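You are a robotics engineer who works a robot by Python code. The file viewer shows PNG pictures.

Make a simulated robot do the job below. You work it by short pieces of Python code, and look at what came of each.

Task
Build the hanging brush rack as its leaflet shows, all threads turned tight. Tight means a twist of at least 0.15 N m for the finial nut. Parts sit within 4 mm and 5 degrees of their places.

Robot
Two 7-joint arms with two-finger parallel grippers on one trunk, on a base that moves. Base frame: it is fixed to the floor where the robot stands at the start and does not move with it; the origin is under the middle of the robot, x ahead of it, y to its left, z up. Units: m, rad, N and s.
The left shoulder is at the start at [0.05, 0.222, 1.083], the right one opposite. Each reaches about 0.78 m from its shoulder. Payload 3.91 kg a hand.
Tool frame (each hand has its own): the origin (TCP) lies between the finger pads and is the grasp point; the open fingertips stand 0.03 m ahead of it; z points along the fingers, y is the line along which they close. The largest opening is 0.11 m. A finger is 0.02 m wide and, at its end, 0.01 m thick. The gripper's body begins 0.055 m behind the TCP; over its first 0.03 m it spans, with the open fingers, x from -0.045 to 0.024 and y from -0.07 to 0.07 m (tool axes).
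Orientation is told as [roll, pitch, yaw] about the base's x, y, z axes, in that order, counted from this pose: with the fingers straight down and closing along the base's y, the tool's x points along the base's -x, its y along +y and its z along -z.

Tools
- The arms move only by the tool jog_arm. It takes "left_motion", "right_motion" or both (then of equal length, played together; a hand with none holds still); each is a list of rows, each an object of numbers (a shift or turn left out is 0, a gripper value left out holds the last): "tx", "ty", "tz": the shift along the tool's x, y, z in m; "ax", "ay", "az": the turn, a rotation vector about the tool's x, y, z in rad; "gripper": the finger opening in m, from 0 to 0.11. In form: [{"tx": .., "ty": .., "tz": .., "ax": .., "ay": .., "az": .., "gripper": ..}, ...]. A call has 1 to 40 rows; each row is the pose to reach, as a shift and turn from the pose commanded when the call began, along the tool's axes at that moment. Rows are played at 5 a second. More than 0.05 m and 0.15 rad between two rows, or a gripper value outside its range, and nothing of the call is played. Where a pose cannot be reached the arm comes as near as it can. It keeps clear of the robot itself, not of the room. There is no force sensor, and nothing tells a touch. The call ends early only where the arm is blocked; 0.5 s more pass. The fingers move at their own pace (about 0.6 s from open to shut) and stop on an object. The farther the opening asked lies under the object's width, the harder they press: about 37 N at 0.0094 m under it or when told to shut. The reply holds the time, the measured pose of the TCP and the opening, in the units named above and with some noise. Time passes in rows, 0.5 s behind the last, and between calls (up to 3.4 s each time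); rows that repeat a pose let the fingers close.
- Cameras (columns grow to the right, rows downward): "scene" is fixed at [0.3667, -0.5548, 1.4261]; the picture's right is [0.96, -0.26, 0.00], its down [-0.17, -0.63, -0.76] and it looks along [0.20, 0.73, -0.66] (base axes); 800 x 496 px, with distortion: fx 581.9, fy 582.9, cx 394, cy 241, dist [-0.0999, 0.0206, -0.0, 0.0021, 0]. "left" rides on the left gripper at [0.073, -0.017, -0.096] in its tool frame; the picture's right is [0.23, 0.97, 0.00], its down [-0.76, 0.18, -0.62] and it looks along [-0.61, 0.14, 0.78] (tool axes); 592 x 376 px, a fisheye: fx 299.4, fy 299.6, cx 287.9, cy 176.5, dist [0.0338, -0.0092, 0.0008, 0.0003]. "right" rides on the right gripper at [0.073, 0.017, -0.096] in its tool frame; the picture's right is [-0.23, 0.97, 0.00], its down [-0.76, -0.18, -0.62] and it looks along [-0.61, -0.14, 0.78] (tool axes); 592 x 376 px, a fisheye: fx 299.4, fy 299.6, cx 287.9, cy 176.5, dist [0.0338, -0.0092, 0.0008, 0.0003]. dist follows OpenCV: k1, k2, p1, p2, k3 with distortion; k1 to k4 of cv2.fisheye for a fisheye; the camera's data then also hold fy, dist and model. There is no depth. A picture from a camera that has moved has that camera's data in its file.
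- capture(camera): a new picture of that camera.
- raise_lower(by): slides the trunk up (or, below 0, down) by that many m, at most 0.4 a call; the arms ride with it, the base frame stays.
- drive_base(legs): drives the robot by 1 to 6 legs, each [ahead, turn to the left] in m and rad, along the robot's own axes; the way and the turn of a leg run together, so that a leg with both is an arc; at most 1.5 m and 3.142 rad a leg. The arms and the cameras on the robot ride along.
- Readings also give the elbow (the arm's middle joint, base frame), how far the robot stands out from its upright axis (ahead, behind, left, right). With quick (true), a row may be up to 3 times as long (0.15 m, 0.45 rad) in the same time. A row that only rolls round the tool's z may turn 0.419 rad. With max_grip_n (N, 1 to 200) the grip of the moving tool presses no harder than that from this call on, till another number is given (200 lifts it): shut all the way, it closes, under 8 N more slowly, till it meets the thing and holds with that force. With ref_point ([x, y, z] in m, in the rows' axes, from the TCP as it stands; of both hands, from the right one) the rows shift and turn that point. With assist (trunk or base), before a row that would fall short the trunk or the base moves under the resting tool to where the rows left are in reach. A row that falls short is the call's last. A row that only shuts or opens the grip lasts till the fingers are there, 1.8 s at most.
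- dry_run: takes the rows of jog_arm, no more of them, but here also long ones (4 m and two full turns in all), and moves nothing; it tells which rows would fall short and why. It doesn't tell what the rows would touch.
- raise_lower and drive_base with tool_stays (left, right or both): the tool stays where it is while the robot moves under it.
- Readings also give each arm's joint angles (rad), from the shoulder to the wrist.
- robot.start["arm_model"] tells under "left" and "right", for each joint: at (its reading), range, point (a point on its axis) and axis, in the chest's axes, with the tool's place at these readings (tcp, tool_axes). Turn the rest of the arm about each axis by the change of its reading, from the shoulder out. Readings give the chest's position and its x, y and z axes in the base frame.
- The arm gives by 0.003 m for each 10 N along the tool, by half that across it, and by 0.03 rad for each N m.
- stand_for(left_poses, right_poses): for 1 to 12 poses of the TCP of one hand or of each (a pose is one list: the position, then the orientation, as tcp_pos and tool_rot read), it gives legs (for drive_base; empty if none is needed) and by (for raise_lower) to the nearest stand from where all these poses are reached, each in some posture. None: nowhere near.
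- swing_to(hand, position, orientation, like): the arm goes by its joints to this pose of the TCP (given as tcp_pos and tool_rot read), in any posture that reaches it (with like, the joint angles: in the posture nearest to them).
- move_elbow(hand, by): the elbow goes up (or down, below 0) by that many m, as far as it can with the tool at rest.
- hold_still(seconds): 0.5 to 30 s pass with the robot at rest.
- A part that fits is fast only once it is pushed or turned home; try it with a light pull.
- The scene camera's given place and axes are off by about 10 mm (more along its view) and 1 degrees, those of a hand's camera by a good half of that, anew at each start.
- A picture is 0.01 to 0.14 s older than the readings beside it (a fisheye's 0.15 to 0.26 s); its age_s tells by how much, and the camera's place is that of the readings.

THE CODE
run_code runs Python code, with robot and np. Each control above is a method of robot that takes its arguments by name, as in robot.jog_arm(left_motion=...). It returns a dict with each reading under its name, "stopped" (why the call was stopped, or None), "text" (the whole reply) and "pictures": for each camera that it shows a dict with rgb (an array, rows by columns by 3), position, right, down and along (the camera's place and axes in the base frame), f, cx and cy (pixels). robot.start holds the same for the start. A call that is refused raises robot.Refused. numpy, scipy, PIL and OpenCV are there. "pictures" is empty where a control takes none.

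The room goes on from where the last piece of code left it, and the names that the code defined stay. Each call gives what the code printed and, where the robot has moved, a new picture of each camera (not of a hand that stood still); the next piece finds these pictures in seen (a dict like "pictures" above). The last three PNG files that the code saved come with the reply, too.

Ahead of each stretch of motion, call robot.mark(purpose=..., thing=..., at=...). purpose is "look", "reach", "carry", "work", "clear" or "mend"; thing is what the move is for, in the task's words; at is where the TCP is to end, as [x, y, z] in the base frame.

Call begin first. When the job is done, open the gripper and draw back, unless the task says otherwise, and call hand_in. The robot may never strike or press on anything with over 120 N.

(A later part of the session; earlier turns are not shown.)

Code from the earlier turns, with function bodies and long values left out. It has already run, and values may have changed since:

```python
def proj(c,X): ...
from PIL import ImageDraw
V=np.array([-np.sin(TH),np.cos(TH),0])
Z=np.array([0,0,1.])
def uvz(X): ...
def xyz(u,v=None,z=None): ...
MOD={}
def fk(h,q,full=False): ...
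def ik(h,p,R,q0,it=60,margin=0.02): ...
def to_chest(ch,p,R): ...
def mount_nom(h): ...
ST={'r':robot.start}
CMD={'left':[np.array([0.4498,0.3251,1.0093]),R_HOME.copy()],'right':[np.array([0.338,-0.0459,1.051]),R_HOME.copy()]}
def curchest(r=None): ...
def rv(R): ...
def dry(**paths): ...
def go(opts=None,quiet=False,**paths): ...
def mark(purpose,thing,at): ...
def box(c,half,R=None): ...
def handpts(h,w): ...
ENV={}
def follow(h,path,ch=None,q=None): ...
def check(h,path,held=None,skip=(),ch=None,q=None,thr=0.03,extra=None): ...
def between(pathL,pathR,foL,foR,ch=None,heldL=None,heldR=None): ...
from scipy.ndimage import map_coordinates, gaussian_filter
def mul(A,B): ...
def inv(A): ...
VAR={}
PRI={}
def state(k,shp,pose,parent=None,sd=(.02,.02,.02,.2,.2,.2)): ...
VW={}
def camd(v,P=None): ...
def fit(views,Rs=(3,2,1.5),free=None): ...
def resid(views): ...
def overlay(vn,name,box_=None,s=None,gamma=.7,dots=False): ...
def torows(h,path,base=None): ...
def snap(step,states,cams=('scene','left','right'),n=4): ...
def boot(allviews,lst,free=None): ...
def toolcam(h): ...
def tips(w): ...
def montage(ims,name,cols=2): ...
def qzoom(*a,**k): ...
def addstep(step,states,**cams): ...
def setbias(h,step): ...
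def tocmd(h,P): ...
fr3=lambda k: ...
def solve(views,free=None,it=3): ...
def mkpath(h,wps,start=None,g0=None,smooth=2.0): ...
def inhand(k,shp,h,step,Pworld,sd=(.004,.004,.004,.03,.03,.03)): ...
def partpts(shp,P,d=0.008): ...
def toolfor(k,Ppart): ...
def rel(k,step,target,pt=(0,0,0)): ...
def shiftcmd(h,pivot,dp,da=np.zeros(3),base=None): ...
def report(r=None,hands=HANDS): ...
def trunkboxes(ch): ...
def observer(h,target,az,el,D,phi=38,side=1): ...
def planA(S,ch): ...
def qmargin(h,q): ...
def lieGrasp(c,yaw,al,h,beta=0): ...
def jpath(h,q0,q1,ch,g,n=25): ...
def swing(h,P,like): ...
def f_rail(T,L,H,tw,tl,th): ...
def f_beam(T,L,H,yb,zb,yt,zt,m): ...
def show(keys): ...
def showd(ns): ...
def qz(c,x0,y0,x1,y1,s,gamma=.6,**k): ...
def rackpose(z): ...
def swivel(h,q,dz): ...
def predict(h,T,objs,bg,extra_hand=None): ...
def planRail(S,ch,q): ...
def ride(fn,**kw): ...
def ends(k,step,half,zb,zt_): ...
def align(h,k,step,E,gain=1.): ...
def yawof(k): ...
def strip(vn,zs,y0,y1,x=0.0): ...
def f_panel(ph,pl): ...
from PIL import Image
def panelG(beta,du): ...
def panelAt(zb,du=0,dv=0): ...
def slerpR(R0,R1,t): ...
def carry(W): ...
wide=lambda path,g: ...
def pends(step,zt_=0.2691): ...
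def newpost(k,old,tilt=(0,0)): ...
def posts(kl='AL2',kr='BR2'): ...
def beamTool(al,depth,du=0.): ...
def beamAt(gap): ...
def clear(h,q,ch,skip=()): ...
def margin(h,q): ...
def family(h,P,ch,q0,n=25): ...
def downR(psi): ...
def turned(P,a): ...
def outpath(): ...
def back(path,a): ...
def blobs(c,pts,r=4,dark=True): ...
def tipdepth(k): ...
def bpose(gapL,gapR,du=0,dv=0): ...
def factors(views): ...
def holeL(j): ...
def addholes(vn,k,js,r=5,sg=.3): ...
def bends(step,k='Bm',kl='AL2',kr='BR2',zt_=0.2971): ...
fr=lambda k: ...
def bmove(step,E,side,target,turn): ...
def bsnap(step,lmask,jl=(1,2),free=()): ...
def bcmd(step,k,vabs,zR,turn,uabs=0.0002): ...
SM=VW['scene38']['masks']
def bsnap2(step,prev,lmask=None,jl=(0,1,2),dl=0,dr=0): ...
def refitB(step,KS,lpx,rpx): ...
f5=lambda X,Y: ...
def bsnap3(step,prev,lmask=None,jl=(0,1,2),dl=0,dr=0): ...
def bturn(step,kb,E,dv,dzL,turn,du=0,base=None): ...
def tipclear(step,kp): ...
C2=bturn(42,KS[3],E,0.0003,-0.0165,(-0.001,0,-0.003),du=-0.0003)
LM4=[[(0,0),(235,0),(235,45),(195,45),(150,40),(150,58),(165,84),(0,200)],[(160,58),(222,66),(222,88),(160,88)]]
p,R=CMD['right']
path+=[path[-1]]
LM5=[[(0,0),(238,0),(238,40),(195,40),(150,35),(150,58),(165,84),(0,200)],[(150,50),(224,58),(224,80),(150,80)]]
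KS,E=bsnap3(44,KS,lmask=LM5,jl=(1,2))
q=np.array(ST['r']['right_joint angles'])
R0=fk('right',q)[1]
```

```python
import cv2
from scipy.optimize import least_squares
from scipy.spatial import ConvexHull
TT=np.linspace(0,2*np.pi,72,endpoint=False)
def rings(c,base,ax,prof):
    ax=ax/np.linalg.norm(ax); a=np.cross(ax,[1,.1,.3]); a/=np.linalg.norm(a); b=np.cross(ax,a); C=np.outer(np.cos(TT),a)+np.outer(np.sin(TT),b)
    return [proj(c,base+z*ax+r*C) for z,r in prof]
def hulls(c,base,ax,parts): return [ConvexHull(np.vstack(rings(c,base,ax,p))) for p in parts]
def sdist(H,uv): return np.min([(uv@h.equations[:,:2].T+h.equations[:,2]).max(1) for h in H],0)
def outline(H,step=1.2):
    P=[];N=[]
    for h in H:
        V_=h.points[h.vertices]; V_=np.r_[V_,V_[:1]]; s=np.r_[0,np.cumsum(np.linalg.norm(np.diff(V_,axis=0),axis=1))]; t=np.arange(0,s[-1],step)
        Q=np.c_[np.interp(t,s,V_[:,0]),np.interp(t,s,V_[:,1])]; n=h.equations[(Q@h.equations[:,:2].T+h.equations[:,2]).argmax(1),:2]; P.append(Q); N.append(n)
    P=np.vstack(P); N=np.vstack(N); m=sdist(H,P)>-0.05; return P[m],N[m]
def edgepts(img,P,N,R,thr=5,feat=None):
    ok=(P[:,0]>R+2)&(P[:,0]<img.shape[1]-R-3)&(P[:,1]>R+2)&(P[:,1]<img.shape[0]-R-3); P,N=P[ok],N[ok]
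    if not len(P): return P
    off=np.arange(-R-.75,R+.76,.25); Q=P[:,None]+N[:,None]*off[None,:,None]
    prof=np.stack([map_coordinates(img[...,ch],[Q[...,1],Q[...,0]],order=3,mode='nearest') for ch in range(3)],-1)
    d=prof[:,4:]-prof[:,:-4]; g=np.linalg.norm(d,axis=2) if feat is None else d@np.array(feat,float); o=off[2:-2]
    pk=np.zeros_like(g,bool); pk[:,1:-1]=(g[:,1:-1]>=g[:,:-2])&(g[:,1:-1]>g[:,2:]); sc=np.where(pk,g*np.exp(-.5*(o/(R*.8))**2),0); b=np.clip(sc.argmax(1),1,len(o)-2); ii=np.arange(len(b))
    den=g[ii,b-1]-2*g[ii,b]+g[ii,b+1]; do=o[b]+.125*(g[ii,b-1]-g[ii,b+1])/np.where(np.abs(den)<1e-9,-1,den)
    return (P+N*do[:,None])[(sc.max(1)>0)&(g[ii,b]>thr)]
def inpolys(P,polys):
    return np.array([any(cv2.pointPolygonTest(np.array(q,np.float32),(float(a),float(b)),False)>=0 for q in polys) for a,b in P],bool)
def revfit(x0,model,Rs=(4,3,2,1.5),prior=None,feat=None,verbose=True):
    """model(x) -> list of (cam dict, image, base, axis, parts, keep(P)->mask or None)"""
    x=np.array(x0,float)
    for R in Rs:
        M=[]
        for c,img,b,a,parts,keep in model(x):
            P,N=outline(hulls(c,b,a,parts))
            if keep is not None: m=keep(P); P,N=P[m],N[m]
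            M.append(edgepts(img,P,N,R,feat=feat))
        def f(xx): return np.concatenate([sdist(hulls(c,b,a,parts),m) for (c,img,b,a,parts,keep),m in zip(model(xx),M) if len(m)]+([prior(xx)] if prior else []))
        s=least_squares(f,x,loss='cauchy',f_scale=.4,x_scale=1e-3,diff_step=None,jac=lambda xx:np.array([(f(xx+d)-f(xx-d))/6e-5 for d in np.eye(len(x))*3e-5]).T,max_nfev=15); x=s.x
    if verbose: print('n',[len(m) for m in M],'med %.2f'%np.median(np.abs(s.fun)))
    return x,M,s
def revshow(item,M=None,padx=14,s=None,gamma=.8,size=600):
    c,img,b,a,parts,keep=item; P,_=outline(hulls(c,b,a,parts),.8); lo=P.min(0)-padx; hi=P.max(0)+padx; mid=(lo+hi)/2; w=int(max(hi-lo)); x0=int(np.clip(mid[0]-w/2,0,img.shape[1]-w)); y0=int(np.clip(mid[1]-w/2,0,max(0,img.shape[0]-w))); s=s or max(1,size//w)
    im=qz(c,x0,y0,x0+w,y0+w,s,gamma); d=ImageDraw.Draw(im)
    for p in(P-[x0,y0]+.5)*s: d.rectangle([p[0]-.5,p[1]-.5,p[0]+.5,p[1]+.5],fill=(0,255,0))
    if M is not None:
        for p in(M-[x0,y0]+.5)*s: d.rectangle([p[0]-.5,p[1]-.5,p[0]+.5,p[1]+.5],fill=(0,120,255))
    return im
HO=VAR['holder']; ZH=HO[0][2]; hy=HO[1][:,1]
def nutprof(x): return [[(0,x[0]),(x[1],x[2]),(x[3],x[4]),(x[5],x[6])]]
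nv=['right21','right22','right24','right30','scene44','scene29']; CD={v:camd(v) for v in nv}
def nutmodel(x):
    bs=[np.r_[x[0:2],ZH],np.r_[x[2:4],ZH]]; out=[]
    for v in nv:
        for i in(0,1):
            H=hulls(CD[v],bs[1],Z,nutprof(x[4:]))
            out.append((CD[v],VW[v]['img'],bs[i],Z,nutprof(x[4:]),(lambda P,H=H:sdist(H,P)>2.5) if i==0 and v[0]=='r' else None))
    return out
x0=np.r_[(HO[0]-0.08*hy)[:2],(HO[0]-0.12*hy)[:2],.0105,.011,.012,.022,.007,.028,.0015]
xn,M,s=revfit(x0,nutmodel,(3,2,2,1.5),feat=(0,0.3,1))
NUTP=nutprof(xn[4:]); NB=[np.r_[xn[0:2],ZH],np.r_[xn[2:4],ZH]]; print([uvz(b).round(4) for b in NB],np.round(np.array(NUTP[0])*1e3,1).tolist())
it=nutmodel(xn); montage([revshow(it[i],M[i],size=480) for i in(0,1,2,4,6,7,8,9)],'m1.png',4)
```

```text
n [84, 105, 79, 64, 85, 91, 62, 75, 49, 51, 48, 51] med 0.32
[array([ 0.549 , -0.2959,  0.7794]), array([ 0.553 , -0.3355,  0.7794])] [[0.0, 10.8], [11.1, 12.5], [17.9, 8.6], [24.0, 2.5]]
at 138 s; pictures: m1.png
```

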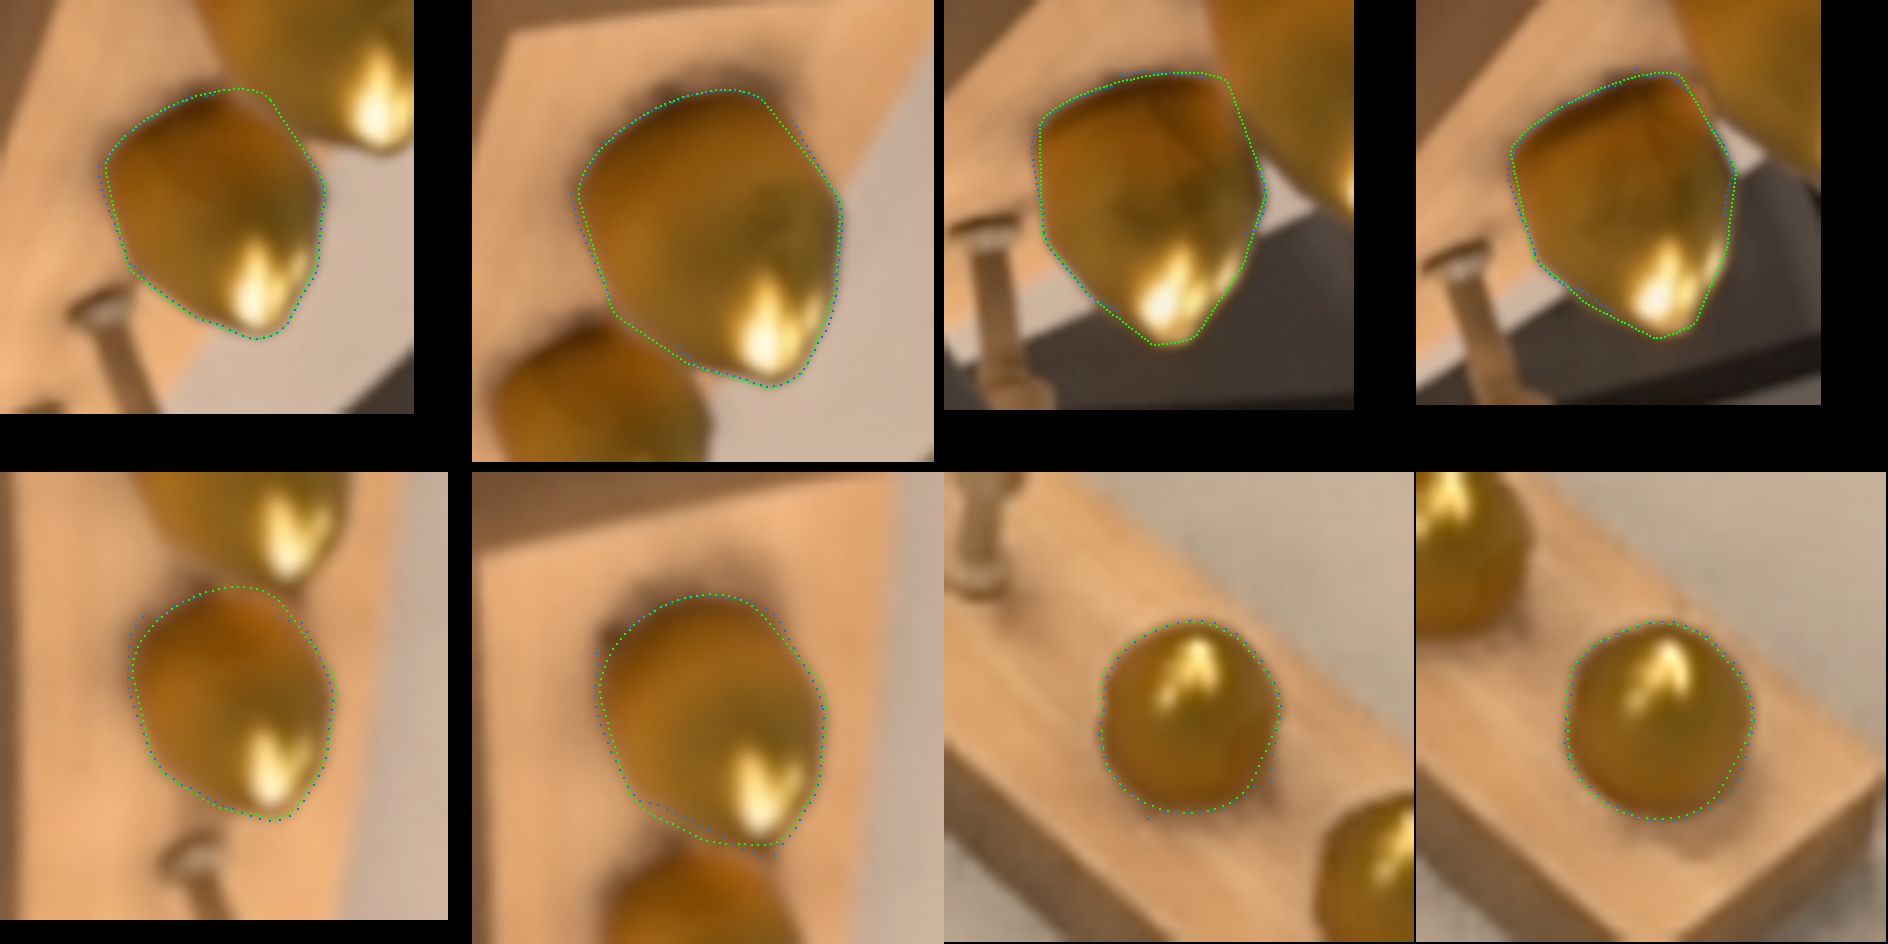

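```python
p,R=CMD['right']; p1=p+0.004*Z; zt=R[:,2].copy(); zt[2]=0; zt/=np.linalg.norm(zt)
path=[(p+0.002*Z,R,0.0),(p1,R,0.0),(p1,R,0.05),(p1,R,0.05)]+mkpath('right',[dict(p=p1-0.035*zt,v=0.012)],start=(p1,R),g0=0.05,smooth=1); path+=[path[-1]]
d=dry(right=path)
mark('clear','top beam',path[-1][0])
r=go(right=path)
state('BI','beam',beamAt(0.0005),sd=(.004,.004,.002,.005,.02,.01)); newpost('ALi','AL_44'); newpost('BRi','BR2'); state('PPi','panel',VAR['PP_44'],sd=(.002,.003,.001,.01,.01,.005))
stI=['slab','ALi','BRi','RR2','holder','PPi','BI']
vs=snap(45,stI); VW['scene45']['masks']=SM; VW['scene45']['only']=['holder','BRi','slab','BI']; VW['left45']['masks']=[[(0,0),(200,0),(200,20),(150,20),(150,35),(190,50),(190,80),(165,84),(0,200)]]
VAR['t_left_45']=VAR['t_left_37']; PRI['t_left_45']=(VAR['t_left_37'],np.array([.0002,.0002,.0002,.0005,.0005,.0005]))
fr=lambda k:k in('t_right_45','t_left_45','BI','ALi','BRi','PPi')
fit(vs,(4,3),free=fr); addholes('left45','BI',(0,1,2)); fit(vs,(2,1.5),free=fr); resid(vs)
rel('BI',45,beamAt(0)); posts('ALi','BRi'); setbias('right',45)
overlay('left45','o1.png',(100,0,460,170),5); overlay('right45','o2.png',None,3)
```

```text
dry 9 rows: every row is in reach
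t 140.5 stopped None base [0.1491, 0.0423, 1.068] chest [0.1507, 0.0429, 1.0338]
right uvz [0.4769 0.2022 1.0779] meas-cmd mm [ 1.2 -1.8  1.9] mrad [ 0.6 -8.3  2. ] | fk-cmd [ 0.  -0.3  2.4] [ 2.2 -9.2  2.8] w 0.0499
   q [2.637, -0.084, -2.033, 2.258, 1.176, -1.817, 0.922] elbow [ 0.424 -0.019  1.285]
   chest lean (x up, y up) mrad 0.0 0.0
left45 0 [-0.51  1.13]; left45 1 [-0.36  1.05]; left45 2 [-0.2   0.91]; 
('scene45', 'slab') 72 med 0.07; ('scene45', 'BRi') 67 med 0.13; ('scene45', 'holder') 395 med 0.07; ('scene45', 'BI') 10 med 0.07; ('left45', 'ALi') 34 med 0.17; ('left45', 'PPi') 14 med 0.12; ('left45', 'BI') 409 med 0.27; ('right45', 'slab') 153 med 0.08; ('right45', 'ALi') 284 med 0.20; ('right45', 'RR2') 297 med 0.34; ('right45', 'PPi') 318 med 0.07; ('right45', 'BI') 214 med 0.31; 
BI (0, 0, 0) offset mm [-0.22  0.82  0.51] sd [0.21 0.21 0.2 ] turn mrad [ 3.8 -3.6  3.6]
BRi foot off [0.1 0.2 0.2] tenon top off [-0.1 -0.4  0.2] tilt [  2.1  -0.9 -15.3] [ 0.25  0.28  0.26 11.72  3.06  9.91]
ALi foot off [-0.   0.7  0.8] tenon top off [-0.6  0.6  0.8] tilt [ 0.5 -2.3 -6.3] [0.18 0.28 0.29 1.5  1.6  5.62]
top spacing 270.5651256451443
right true-cmd mm [1.8 0.3 2.5] tool-axes mrad [10.9 -0.4 -5.3]
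at 141 s; pictures: scene, right, o1.png, o2.png
```

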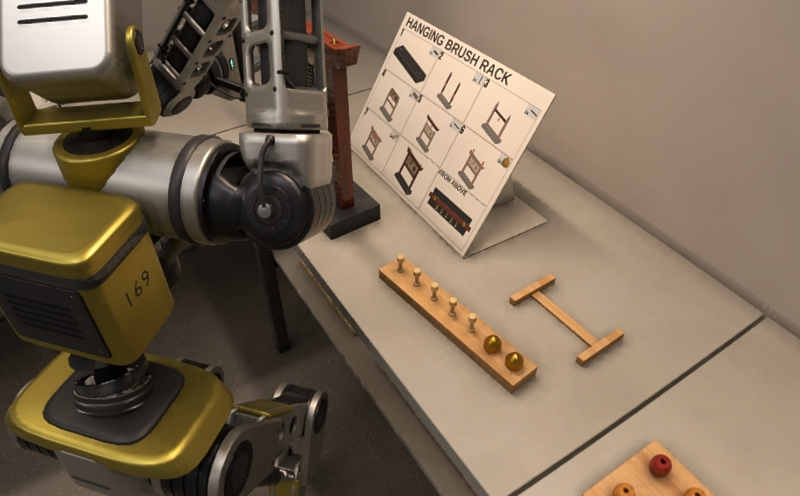

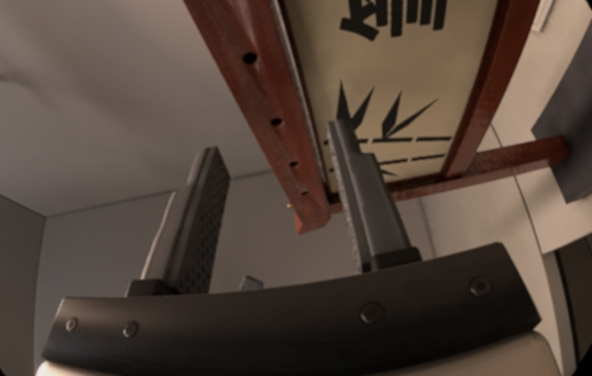

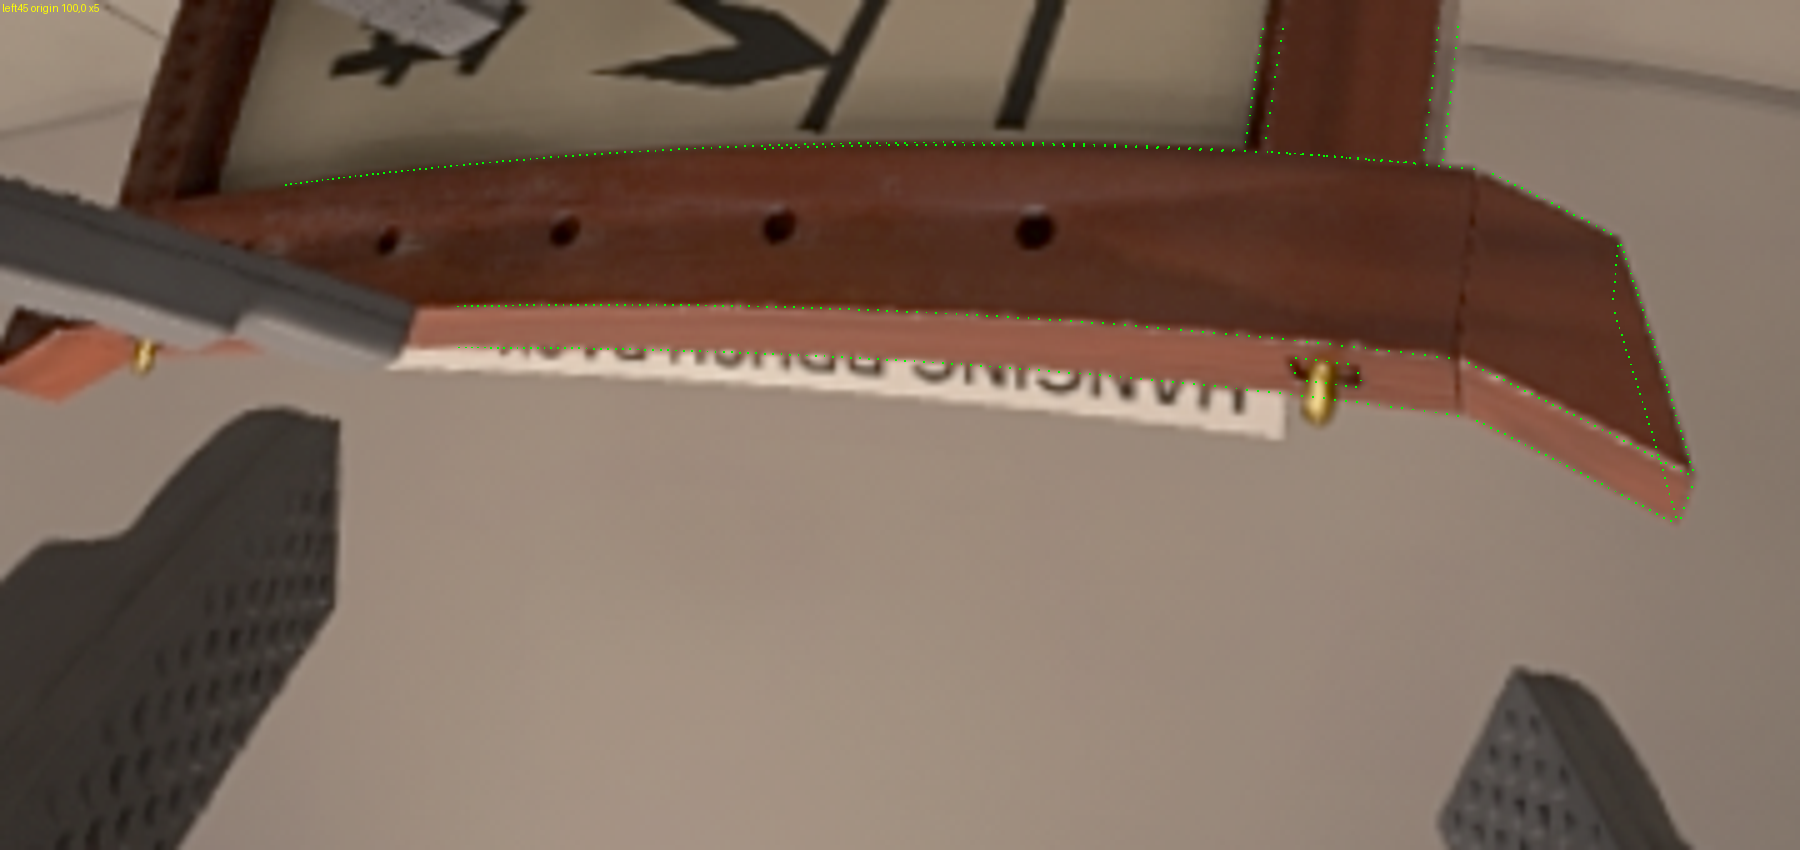

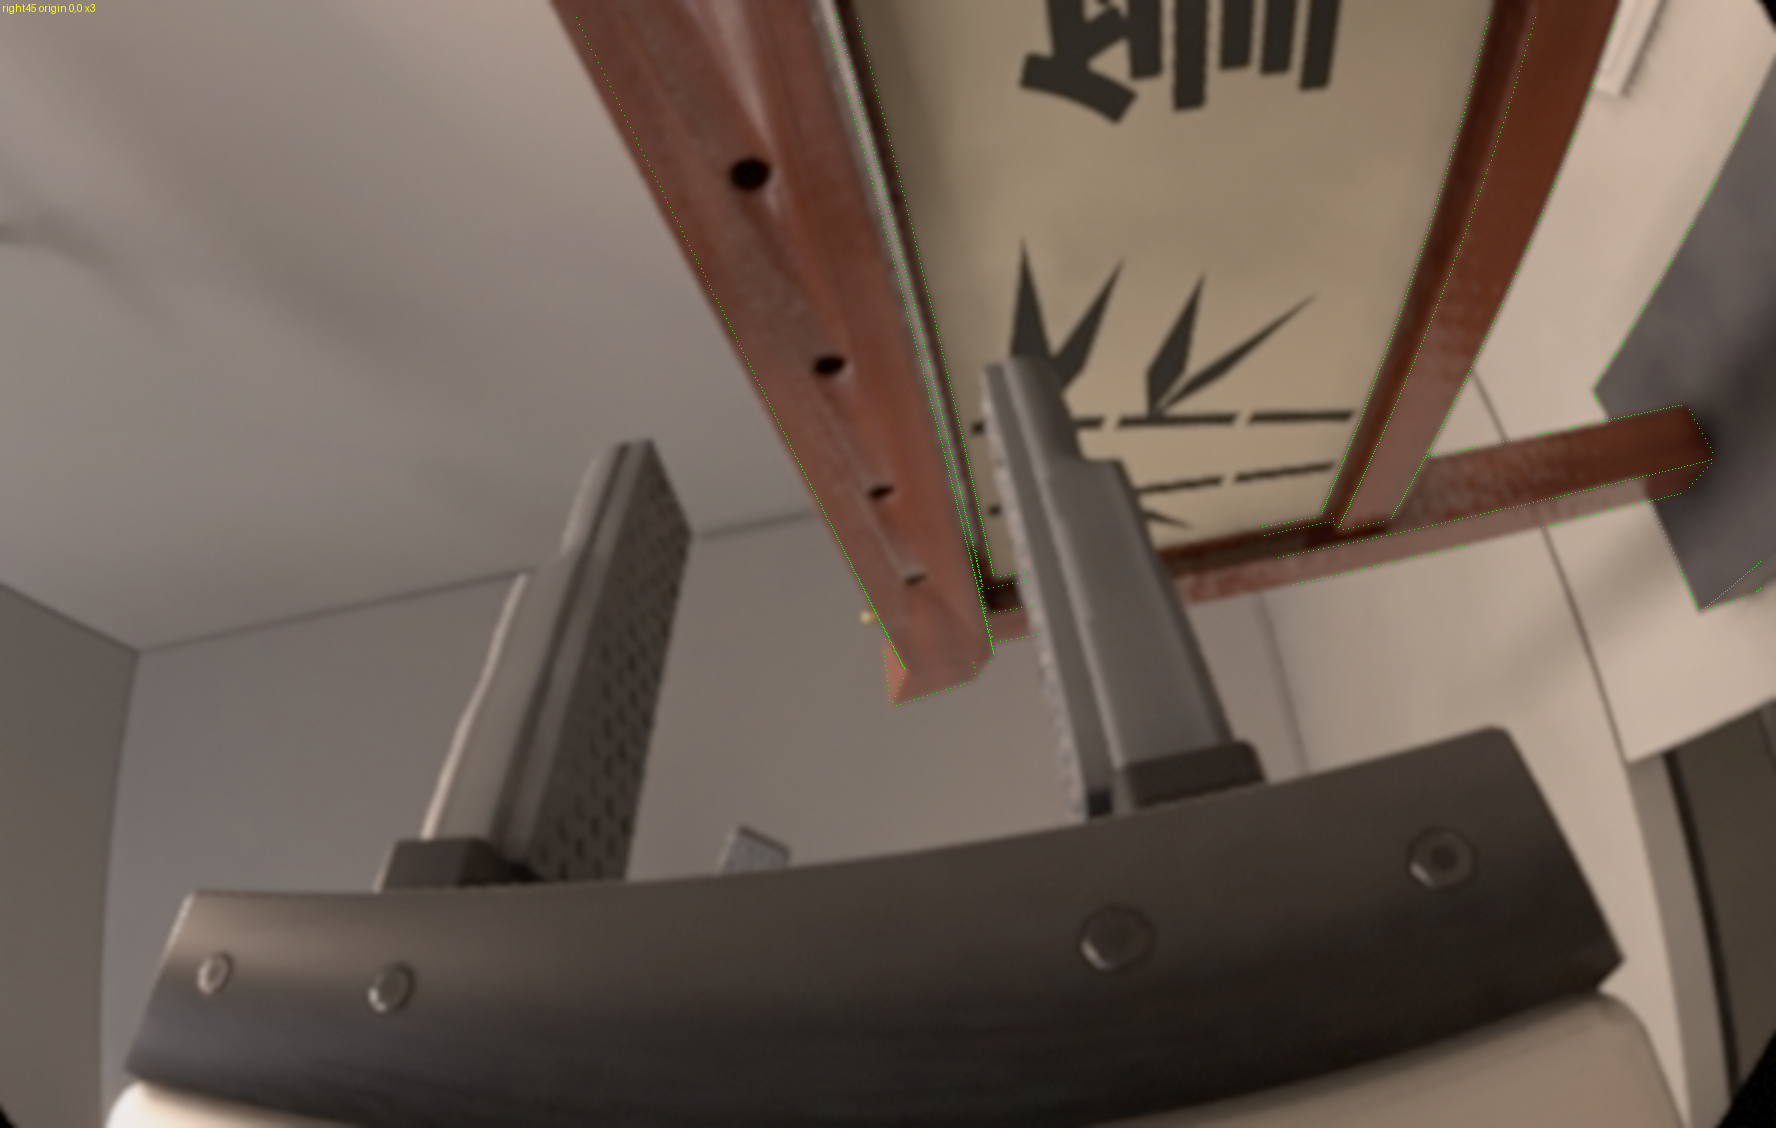

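```python
addholes('right45','BI',(-1,0,1)); solve(vs,fr); fit(vs,(4,3,2,1.5),free=fr); resid(vs); rel('BI',45,beamAt(0))
ENV['beamI']=box(VAR['BI'][0],(0.0125,0.156,0.015),VAR['BI'][1])
for sg in(1,-1): ENV['tip%d'%sg]=box(VAR['BI'][0]+sg*0.173*V+0.01*Z,(0.0125,0.017,0.0165),VAR['BI'][1])
RISE=0.165; ch0=curchest(); ch2=(ch0[0]+RISE*Z,ch0[1])
STUD={s:VAR['BI'][0]+VAR['BI'][1]@np.array([0,sg*0.13478,0.0149]) for s,sg in(('R',-1),('L',1))}; print({k:uvz(v).round(4) for k,v in STUD.items()})
HYAW=np.degrees(np.arctan2(-uvz(hy)[0],uvz(hy)[1])); TIPH=0.005
GN=[(b+(TIPH+0.03)*Z,downR(-90+HYAW)) for b in NB]
p,R=CMD['right']; p=p+RISE*Z; G=GN[0]
def toNut(p,R,G):
    return mkpath('right',[dict(p=xyz(0.57,0.12,1.24),R=slerpR(R,G[1],.25),v=.04),dict(p=xyz(0.63,-0.05,1.16),R=slerpR(R,G[1],.65),v=.045),dict(p=xyz(0.6,-0.24,1.0),R=slerpR(R,G[1],.95),v=.045),dict(p=G[0]+0.07*Z,R=G[1],v=.04),dict(p=G[0]+0.03*Z,v=.02)],start=(p,R),smooth=2.5)
pr=toNut(p,R,G); fo=check('right',pr,ch=ch2,thr=0.05)
for i in range(0,len(pr),3): print(i,uvz(pr[i][0]).round(3),fo[i][0].round(2))
def toStud(G,q,S,psi):
    H=S+(0.0085+0.025+TIPH+0.03)*Z; a0=-90+HYAW; Rr=lambda t:downR(a0+(psi-a0)*t)
    w=[dict(p=G[0]+0.012*Z,v=.008),dict(p=G[0]+0.08*Z,v=.035,R=Rr(.03)),dict(p=xyz(.6,-0.2,1.03),R=Rr(.33),v=.045),dict(p=xyz(.6,-0.06,1.175),R=Rr(.63),v=.045)]
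    if uvz(S)[1]>0.2: w+=[dict(p=xyz(.56,0.15,1.2),R=Rr(.85),v=.045)]
    w+=[dict(p=H+0.025*Z-0.02*V,R=Rr(.97),v=.04),dict(p=H,R=Rr(1),v=.015)]
    return mkpath('right',w,start=G,g0=0.025,smooth=2.5)
for s,psi in(('R',80),('L',75)):
    pc=toStud(G,fo[-1][0],STUD[s],psi); fc=check('right',pc,ch=ch2,q=fo[-1][0],thr=0.04)
    for i in range(0,len(pc),4): print(i,uvz(pc[i][0]).round(3),fc[i][0].round(2))
    pd=mkpath('right',[dict(p=pc[-1][0]-0.033*Z,v=.01)],start=pc[-1][:2],g0=.025); check('right',pd,ch=ch2,q=fc[-1][0],thr=0.02)
```

```text
right45 -1 [-3.35  3.81]; right45 0 [-2.25  2.15]; right45 1 [-1.42  1.36]; 
('scene45', 'slab') 72 med 0.07; ('scene45', 'BRi') 67 med 0.13; ('scene45', 'holder') 395 med 0.07; ('scene45', 'BI') 10 med 0.23; ('left45', 'ALi') 34 med 0.17; ('left45', 'PPi') 14 med 0.12; ('left45', 'BI') 432 med 0.26; ('right45', 'slab') 153 med 0.13; ('right45', 'ALi') 283 med 0.19; ('right45', 'RR2') 293 med 0.32; ('right45', 'PPi') 319 med 0.07; ('right45', 'BI') 283 med 0.45; ('left45', 'BI', 0) [ 0.2 -1.1]; ('right45', 'BI', -1) [ 4.1 -0.7]; ('right45', 'BI', 0) [2.8 0. ]; ('right45', 'BI', 1) [1.8 0.1]; 
BI (0, 0, 0) offset mm [-0.54  1.01  0.33] sd [0.21 0.2  0.2 ] turn mrad [5.7 6.  3. ]
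{'R': array([0.5435, 0.0889, 1.092 ]), 'L': array([0.5435, 0.3585, 1.0935])}
right 22 rows; near: {'finger-pegs': (13.5, 21), 'finger-holder': (36.3, 21)}
   ik err max 0.0000 q end [ 1.87  2.46 -2.29  2.19  1.06 -1.3  -1.05] elbow [ 0.312 -0.435  1.122]
0 [0.482 0.199 1.241] [ 2.63 -0.05 -2.03  2.27  1.18 -1.8   0.92]
3 [0.553 0.132 1.238] [ 2.67  0.44 -2.09  2.41  1.22 -1.6   0.67]
6 [0.6   0.035 1.2  ] [ 2.69  1.01 -2.13  2.5   1.38 -1.57  0.26]
9 [ 0.625 -0.066  1.145] [ 2.64  1.57 -2.11  2.46  1.49 -1.77 -0.18]
12 [ 0.612 -0.167  1.061] [ 2.43  2.07 -1.97  2.47  1.4  -1.94 -0.58]
15 [ 0.588 -0.252  0.973] [ 2.12  2.37 -1.95  2.35  1.27 -1.8  -0.94]
18 [ 0.552 -0.293  0.881] [ 1.94  2.52 -2.17  2.26  1.1  -1.48 -1.09]
21 [ 0.549 -0.296  0.844] [ 1.87  2.46 -2.29  2.19  1.06 -1.3  -1.05]
right 30 rows; near: {'finger-table': (25.7, 0), 'finger-holder': (7.7, 0), 'finger-pegs': (0.2, 2), 'finger-postRtop': (30.3, 29), 'finger-tip-1': (27.6, 29), 'finger-beamI': (38.3, 29)}
   ik err max 0.0000 q end [ 1.95  0.84 -1.47  2.01  1.96 -1.8  -2.61] elbow [ 0.625 -0.179  1.278]
0 [ 0.549 -0.296  0.816] [ 1.88  2.41 -2.4   2.12  1.02 -1.2  -1.02]
4 [ 0.552 -0.29   0.893] [ 1.68  2.4  -2.08  2.28  1.21 -1.3  -1.11]
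8 [ 0.579 -0.239  0.975] [ 1.61  2.22 -1.74  2.36  1.46 -1.5  -1.39]
12 [ 0.6   -0.175  1.056] [ 1.65  1.93 -1.43  2.34  1.7  -1.74 -1.63]
16 [ 0.6   -0.094  1.14 ] [ 1.72  1.52 -1.21  2.22  1.91 -1.97 -1.78]
20 [ 0.583 -0.022  1.178] [ 1.94  1.22 -1.35  2.11  2.   -1.98 -2.05]
24 [0.554 0.044 1.183] [ 1.97  0.98 -1.4   2.05  2.02 -1.9  -2.38]
28 [0.543 0.087 1.163] [ 1.94  0.85 -1.46  2.01  1.97 -1.81 -2.6 ]
right 6 rows; near: {'finger-postRtop': (6.5, 5), 'finger-tip-1': (8.8, 5), 'finger-beamI': (5.3, 5)}
   ik err max 0.0000 q end [ 1.92  0.87 -1.55  2.06  1.91 -1.71 -2.61] elbow [ 0.626 -0.184  1.27 ]
right 31 rows; near: {'finger-table': (25.8, 0), 'finger-holder': (7.8, 0), 'finger-pegs': (0.2, 2), 'finger-tip1': (28.6, 30), 'finger-postLtop': (32.0, 30), 'finger-beamI': (38.3, 30)}
   ik err max 0.0000 q end [ 1.88 -0.14 -1.58  0.65  1.8  -1.78 -2.93] elbow [0.51  0.079 1.287]
0 [ 0.549 -0.296  0.816] [ 1.88  2.41 -2.4   2.12  1.02 -1.2  -1.02]
4 [ 0.552 -0.29   0.895] [ 1.68  2.4  -2.07  2.28  1.22 -1.31 -1.11]
8 [ 0.582 -0.234  0.981] [ 1.62  2.2  -1.72  2.36  1.48 -1.52 -1.39]
12 [ 0.6   -0.165  1.066] [ 1.66  1.89 -1.4   2.33  1.73 -1.77 -1.62]
16 [ 0.6   -0.079  1.154] [ 1.76  1.45 -1.19  2.18  1.93 -2.01 -1.77]
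20 [0.575 0.073 1.191] [ 1.92  0.88 -1.37  1.91  1.96 -1.93 -1.98]
24 [0.552 0.238 1.194] [ 1.94  0.34 -1.49  1.37  1.88 -1.83 -2.39]
28 [0.543 0.351 1.171] [ 1.9  -0.11 -1.57  0.7   1.81 -1.79 -2.88]
right 6 rows; near: {'finger-postLtop': (5.3, 5), 'finger-tip1': (7.3, 5), 'finger-beamI': (5.3, 5)}
   ik err max 0.0000 q end [ 1.83 -0.1  -1.6   0.75  1.78 -1.72 -2.88] elbow [0.523 0.074 1.272]
at 141 s; pictures: none, as the robot has not moved
```

```python
from scipy.spatial import cKDTree
def sweep(S,w=0.036): 
    X=np.vstack(list(handpts('right',w).values())); return np.vstack([S+(h+0.03)*Z+X@downR(a).T for a in range(0,360,15) for h in(0.004,0.02,0.04)])
SW={s:cKDTree(sweep(STUD[s])) for s in'RL'}
fm=mount_nom('left'); cl=camd('left45')
def viewfrom(h,P,c0): return camd(c0,mul(P,VAR['m_'+h]))
qL=fc[-1][0]
for tv,az,el,D,phi in[(.25,-15,6,.22,14),(.23,-8,5,.21,12),(.23,-12,4,.22,12),(.24,-20,5,.23,12)]:
    P=observer('left',xyz(.544,tv,1.097),az,el,D,phi,1); X=P[0]+np.vstack(list(handpts('left',.11).values()))@P[1].T
    pl=mkpath('left',[dict(p=P[0],R=P[1])]); fl=follow('left',pl,ch2); c=viewfrom('left',P,'left45')
    print((tv,az,el,D,phi),'tcp',uvz(P[0]).round(3),'cam',uvz(c['position']).round(3),'sweep',[round(float(SW[s].query(X)[0].min()),3) for s in'RL'],'q',fl[-1][0].round(2),'err %.4f'%fl[-1][1])
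    print('    px',[proj(c,[STUD[s],STUD[s]+0.035*Z]).round(0).tolist() for s in'RL'],'dist',[round(float(np.linalg.norm(STUD[s]-c['position'])),3) for s in'RL'],'tips',proj(c,P[0]+np.array([[.01,.055,.03],[.01,-.055,.03]])@P[1].T).round(0).tolist())
    between([pl[-1]],pc,[fl[-1]],fc,ch2)
```

```text
(0.25, -15, 6, 0.22, 14) tcp [0.441 0.292 1.149] cam [0.333 0.307 1.12 ] sweep [0.085, 0.021] q [ 0.98  0.88 -0.85  2.34  1.04 -0.84  0.41] err 0.0000
    px [[[103.0, 22.0], [97.0, 60.0]], [[422.0, 78.0], [410.0, 126.0]]] dist [0.304, 0.219] tips [[401.0, 132.0], [170.0, 83.0]]
between arms min 0.030 at row 30
(0.23, -8, 5, 0.21, 12) tcp [0.444 0.258 1.15 ] cam [0.337 0.259 1.115] sweep [0.055, 0.025] q [ 0.97  0.74 -0.91  2.46  0.65 -1.01  0.73] err 0.0000
    px [[[101.0, 9.0], [95.0, 52.0]], [[450.0, 80.0], [436.0, 126.0]]] dist [0.269, 0.23] tips [[401.0, 132.0], [170.0, 83.0]]
between arms min 0.038 at row 26
(0.23, -12, 4, 0.22, 12) tcp [0.436 0.268 1.149] cam [0.329 0.276 1.112] sweep [0.067, 0.027] q [ 0.91  0.83 -0.85  2.44  0.78 -0.88  0.6 ] err 0.0000
    px [[[114.0, 10.0], [109.0, 50.0]], [[448.0, 79.0], [434.0, 125.0]]] dist [0.285, 0.23] tips [[401.0, 132.0], [170.0, 83.0]]
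between arms min 0.041 at row 27
(0.24, -20, 5, 0.23, 12) tcp [0.433 0.295 1.152] cam [0.329 0.318 1.117] sweep [0.092, 0.021] q [ 0.92  0.93 -0.79  2.31  1.22 -0.72  0.21] err 0.0000
    px [[[126.0, 14.0], [121.0, 50.0]], [[435.0, 71.0], [421.0, 119.0]]] dist [0.315, 0.22] tips [[401.0, 132.0], [170.0, 83.0]]
between arms min 0.031 at row 30
at 141 s; pictures: none, as the robot has not moved
```

```python
OBN=observer('left',xyz(.544,.235,1.097),-17,8,.225,18,1); X=OBN[0]+np.vstack(list(handpts('left',.03).values()))@OBN[1].T
pl=mkpath('left',[dict(p=OBN[0],R=OBN[1],g=0.03,v=.02,w=.05)]); fl=check('left',pl,ch=ch2,thr=.06); c=viewfrom('left',OBN,'left45')
print('tcp',uvz(OBN[0]).round(3),'sweep',[round(float(SW[s].query(X)[0].min()),3) for s in'RL'],[proj(c,[STUD[s],STUD[s]+0.035*Z]).round(0).tolist() for s in'RL'])
between([pl[-1]],pc,[fl[-1]],fc,ch2)
print(ik('left',*to_chest(ch2,*CMD['left']),ST['r']['left_joint angles']))
mark('reach','finial nut',GN[0][0])
r=ride(robot.raise_lower,by=RISE,tool_stays='left')
p,R=CMD['right']; G=GN[0]
def toNut(p,R,G):
    return mkpath('right',[dict(p=xyz(0.59,0.13,1.24),R=slerpR(R,G[1],.25),v=.04),dict(p=xyz(0.67,-0.04,1.17),R=slerpR(R,G[1],.65),v=.045),dict(p=xyz(0.635,-0.25,1.0),R=slerpR(R,G[1],.95),v=.045),dict(p=G[0]+0.07*Z,R=G[1],v=.04),dict(p=G[0]+0.03*Z,v=.02)],start=(p,R),smooth=2.5)
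pr=toNut(p,R,G); fo=check('right',pr,thr=0.06); print([f[0].round(2).tolist() for f in fo[::4]])
pl=[(*CMD['left'],0.11)]*5+mkpath('left',[dict(p=OBN[0],R=OBN[1],g=0.03,v=.015,w=.04)]); between(pl,pr,follow('left',pl),fo)
d=dry(left=pl,right=pr)
```

```text
left 8 rows; near: {}
   ik err max 0.0000 q end [ 1.07  0.84 -0.88  2.32  1.13 -0.96  0.39] elbow [0.057 0.473 1.108]
tcp [0.441 0.281 1.146] sweep [0.097, 0.02] [[[117.0, 45.0], [110.0, 83.0]], [[435.0, 99.0], [424.0, 147.0]]]
between arms min 0.039 at row 30
(array([ 1.1531,  0.883 , -0.7703,  1.959 ,  1.7453, -1.1523, -0.27  ]), np.float64(6.007338309234913e-08))
t 143.6 stopped None base [0.1491, 0.0423, 1.068] chest [0.1519, 0.0407, 1.1993]
left uvz [0.4338 0.3553 1.1664] meas-cmd mm [ 1.5 -5.6 -1.7] mrad [ 4.1  1.5 -2.2] | fk-cmd [ 1.7 -7.1 -0.6] [ 3.7 -0.8 -3. ] w 0.1102
   q [1.162, 0.881, -0.787, 1.969, 1.738, -1.141, -0.26] elbow [0.051 0.477 1.131]
right uvz [0.477  0.2024 1.2413] meas-cmd mm [ 1.3 -1.7  0.3] mrad [ 2.4 -7.6  2. ] | fk-cmd [ 1.  -3.2  1.2] [ 0.3 -6.5  2.1] w 0.0499
   q [2.637, -0.086, -2.037, 2.26, 1.178, -1.813, 0.927] elbow [ 0.423 -0.021  1.455]
   chest lean (x up, y up) mrad 0.0 -0.1
right 23 rows; near: {'finger-pegs': (13.5, 22), 'finger-holder': (36.3, 22), 'finger-table': (54.2, 22)}
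   ik err max 0.0000 q end [ 1.87  2.45 -2.3   2.19  1.06 -1.3  -1.04] elbow [ 0.313 -0.438  1.122]
[[2.63, -0.06, -2.04, 2.26, 1.18, -1.79, 0.91], [2.65, 0.59, -2.15, 2.37, 1.2, -1.52, 0.52], [2.66, 1.3, -2.18, 2.33, 1.43, -1.6, -0.11], [2.48, 1.92, -2.04, 2.34, 1.39, -1.87, -0.57], [2.13, 2.32, -1.98, 2.25, 1.26, -1.77, -0.98], [1.91, 2.5, -2.24, 2.22, 1.07, -1.39, -1.07]]
between arms min 0.071 at row 0
dry 23 rows: every row is in reach
at 144 s; pictures: scene, right
```

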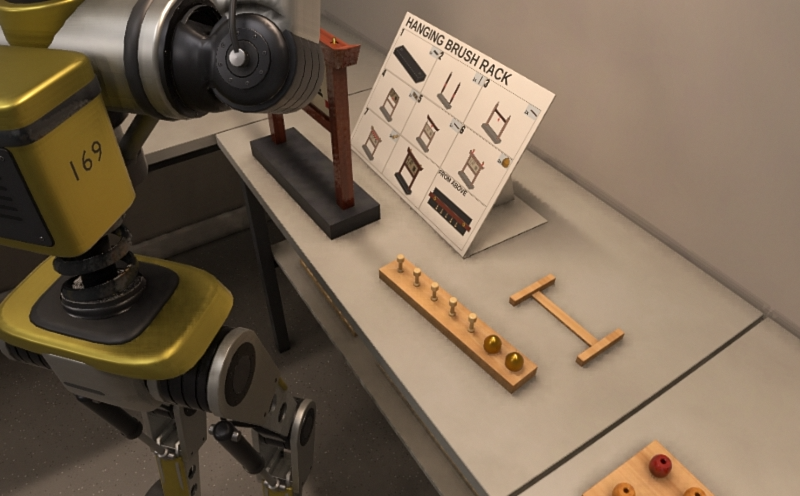

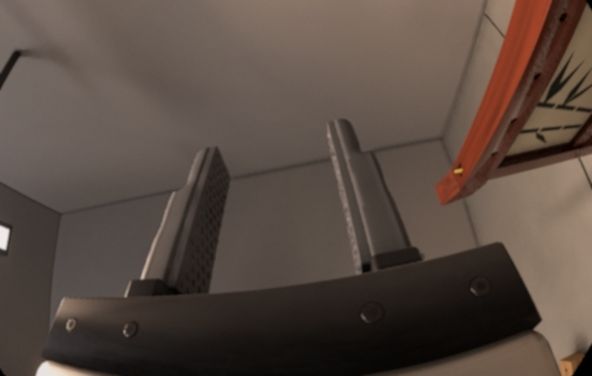

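```python
OBN=observer('left',xyz(.544,.232,1.097),-15,4,.238,18,1); X=OBN[0]+np.vstack(list(handpts('left',.03).values()))@OBN[1].T; c=viewfrom('left',OBN,'left45')
print('tcp',uvz(OBN[0]).round(3),'sweep',[round(float(SW[s].query(X)[0].min()),3) for s in'RL'],[proj(c,[STUD[s],STUD[s]+0.035*Z]).round(0).tolist() for s in'RL'])
pl=[(*CMD['left'],0.11)]*5+mkpath('left',[dict(p=OBN[0],R=OBN[1],g=0.03,v=.015,w=.04)]); fl=check('left',pl,thr=.06); between(pl,pr,fl,fo)
pr+=[pr[-1]]
d=dry(left=pl,right=pr)
if 'every row' in d['text']:
    r=go(left=pl,right=pr)
    vs=snap(46,stI); overlay('left46','o1.png',None,3); overlay('right46','o2.png',None,3)
```

```text
tcp [0.424 0.279 1.139] sweep [0.111, 0.045] [[[123.0, 42.0], [117.0, 79.0]], [[427.0, 101.0], [416.0, 145.0]]]
left 16 rows; near: {}
   ik err max 0.0000 q end [ 0.95  0.91 -0.84  2.41  1.02 -0.87  0.45] elbow [0.028 0.466 1.097]
between arms min 0.071 at row 0
dry 24 rows: every row is in reach
t 148.6 stopped None base [0.1491, 0.0423, 1.068] chest [0.152, 0.0408, 1.1997]
left uvz [0.4249 0.2733 1.1387] meas-cmd mm [ 1.3 -5.8 -0.5] mrad [ 1.6  1.5 -5.3] | fk-cmd [ 1.9 -6.6  0.4] [ 2.   0.7 -3.4] w 0.0303
   q [0.956, 0.887, -0.85, 2.419, 0.993, -0.894, 0.471] elbow [0.034 0.468 1.094]
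right uvz [ 0.5517 -0.2955  0.843 ] meas-cmd mm [ 2.7  0.4 -1.4] mrad [ 0.5 -7.  -1.4] | fk-cmd [ 3.1 -1.5  0.7] [ 3.3 -7.4 -0.6] w 0.0499
   q [1.562, 2.269, -2.232, 2.183, 1.147, -1.028, -0.904] elbow [ 0.363 -0.447  1.191]
   chest lean (x up, y up) mrad -0.1 0.0
at 149 s; pictures: scene, right, left, o1.png, o2.png
```

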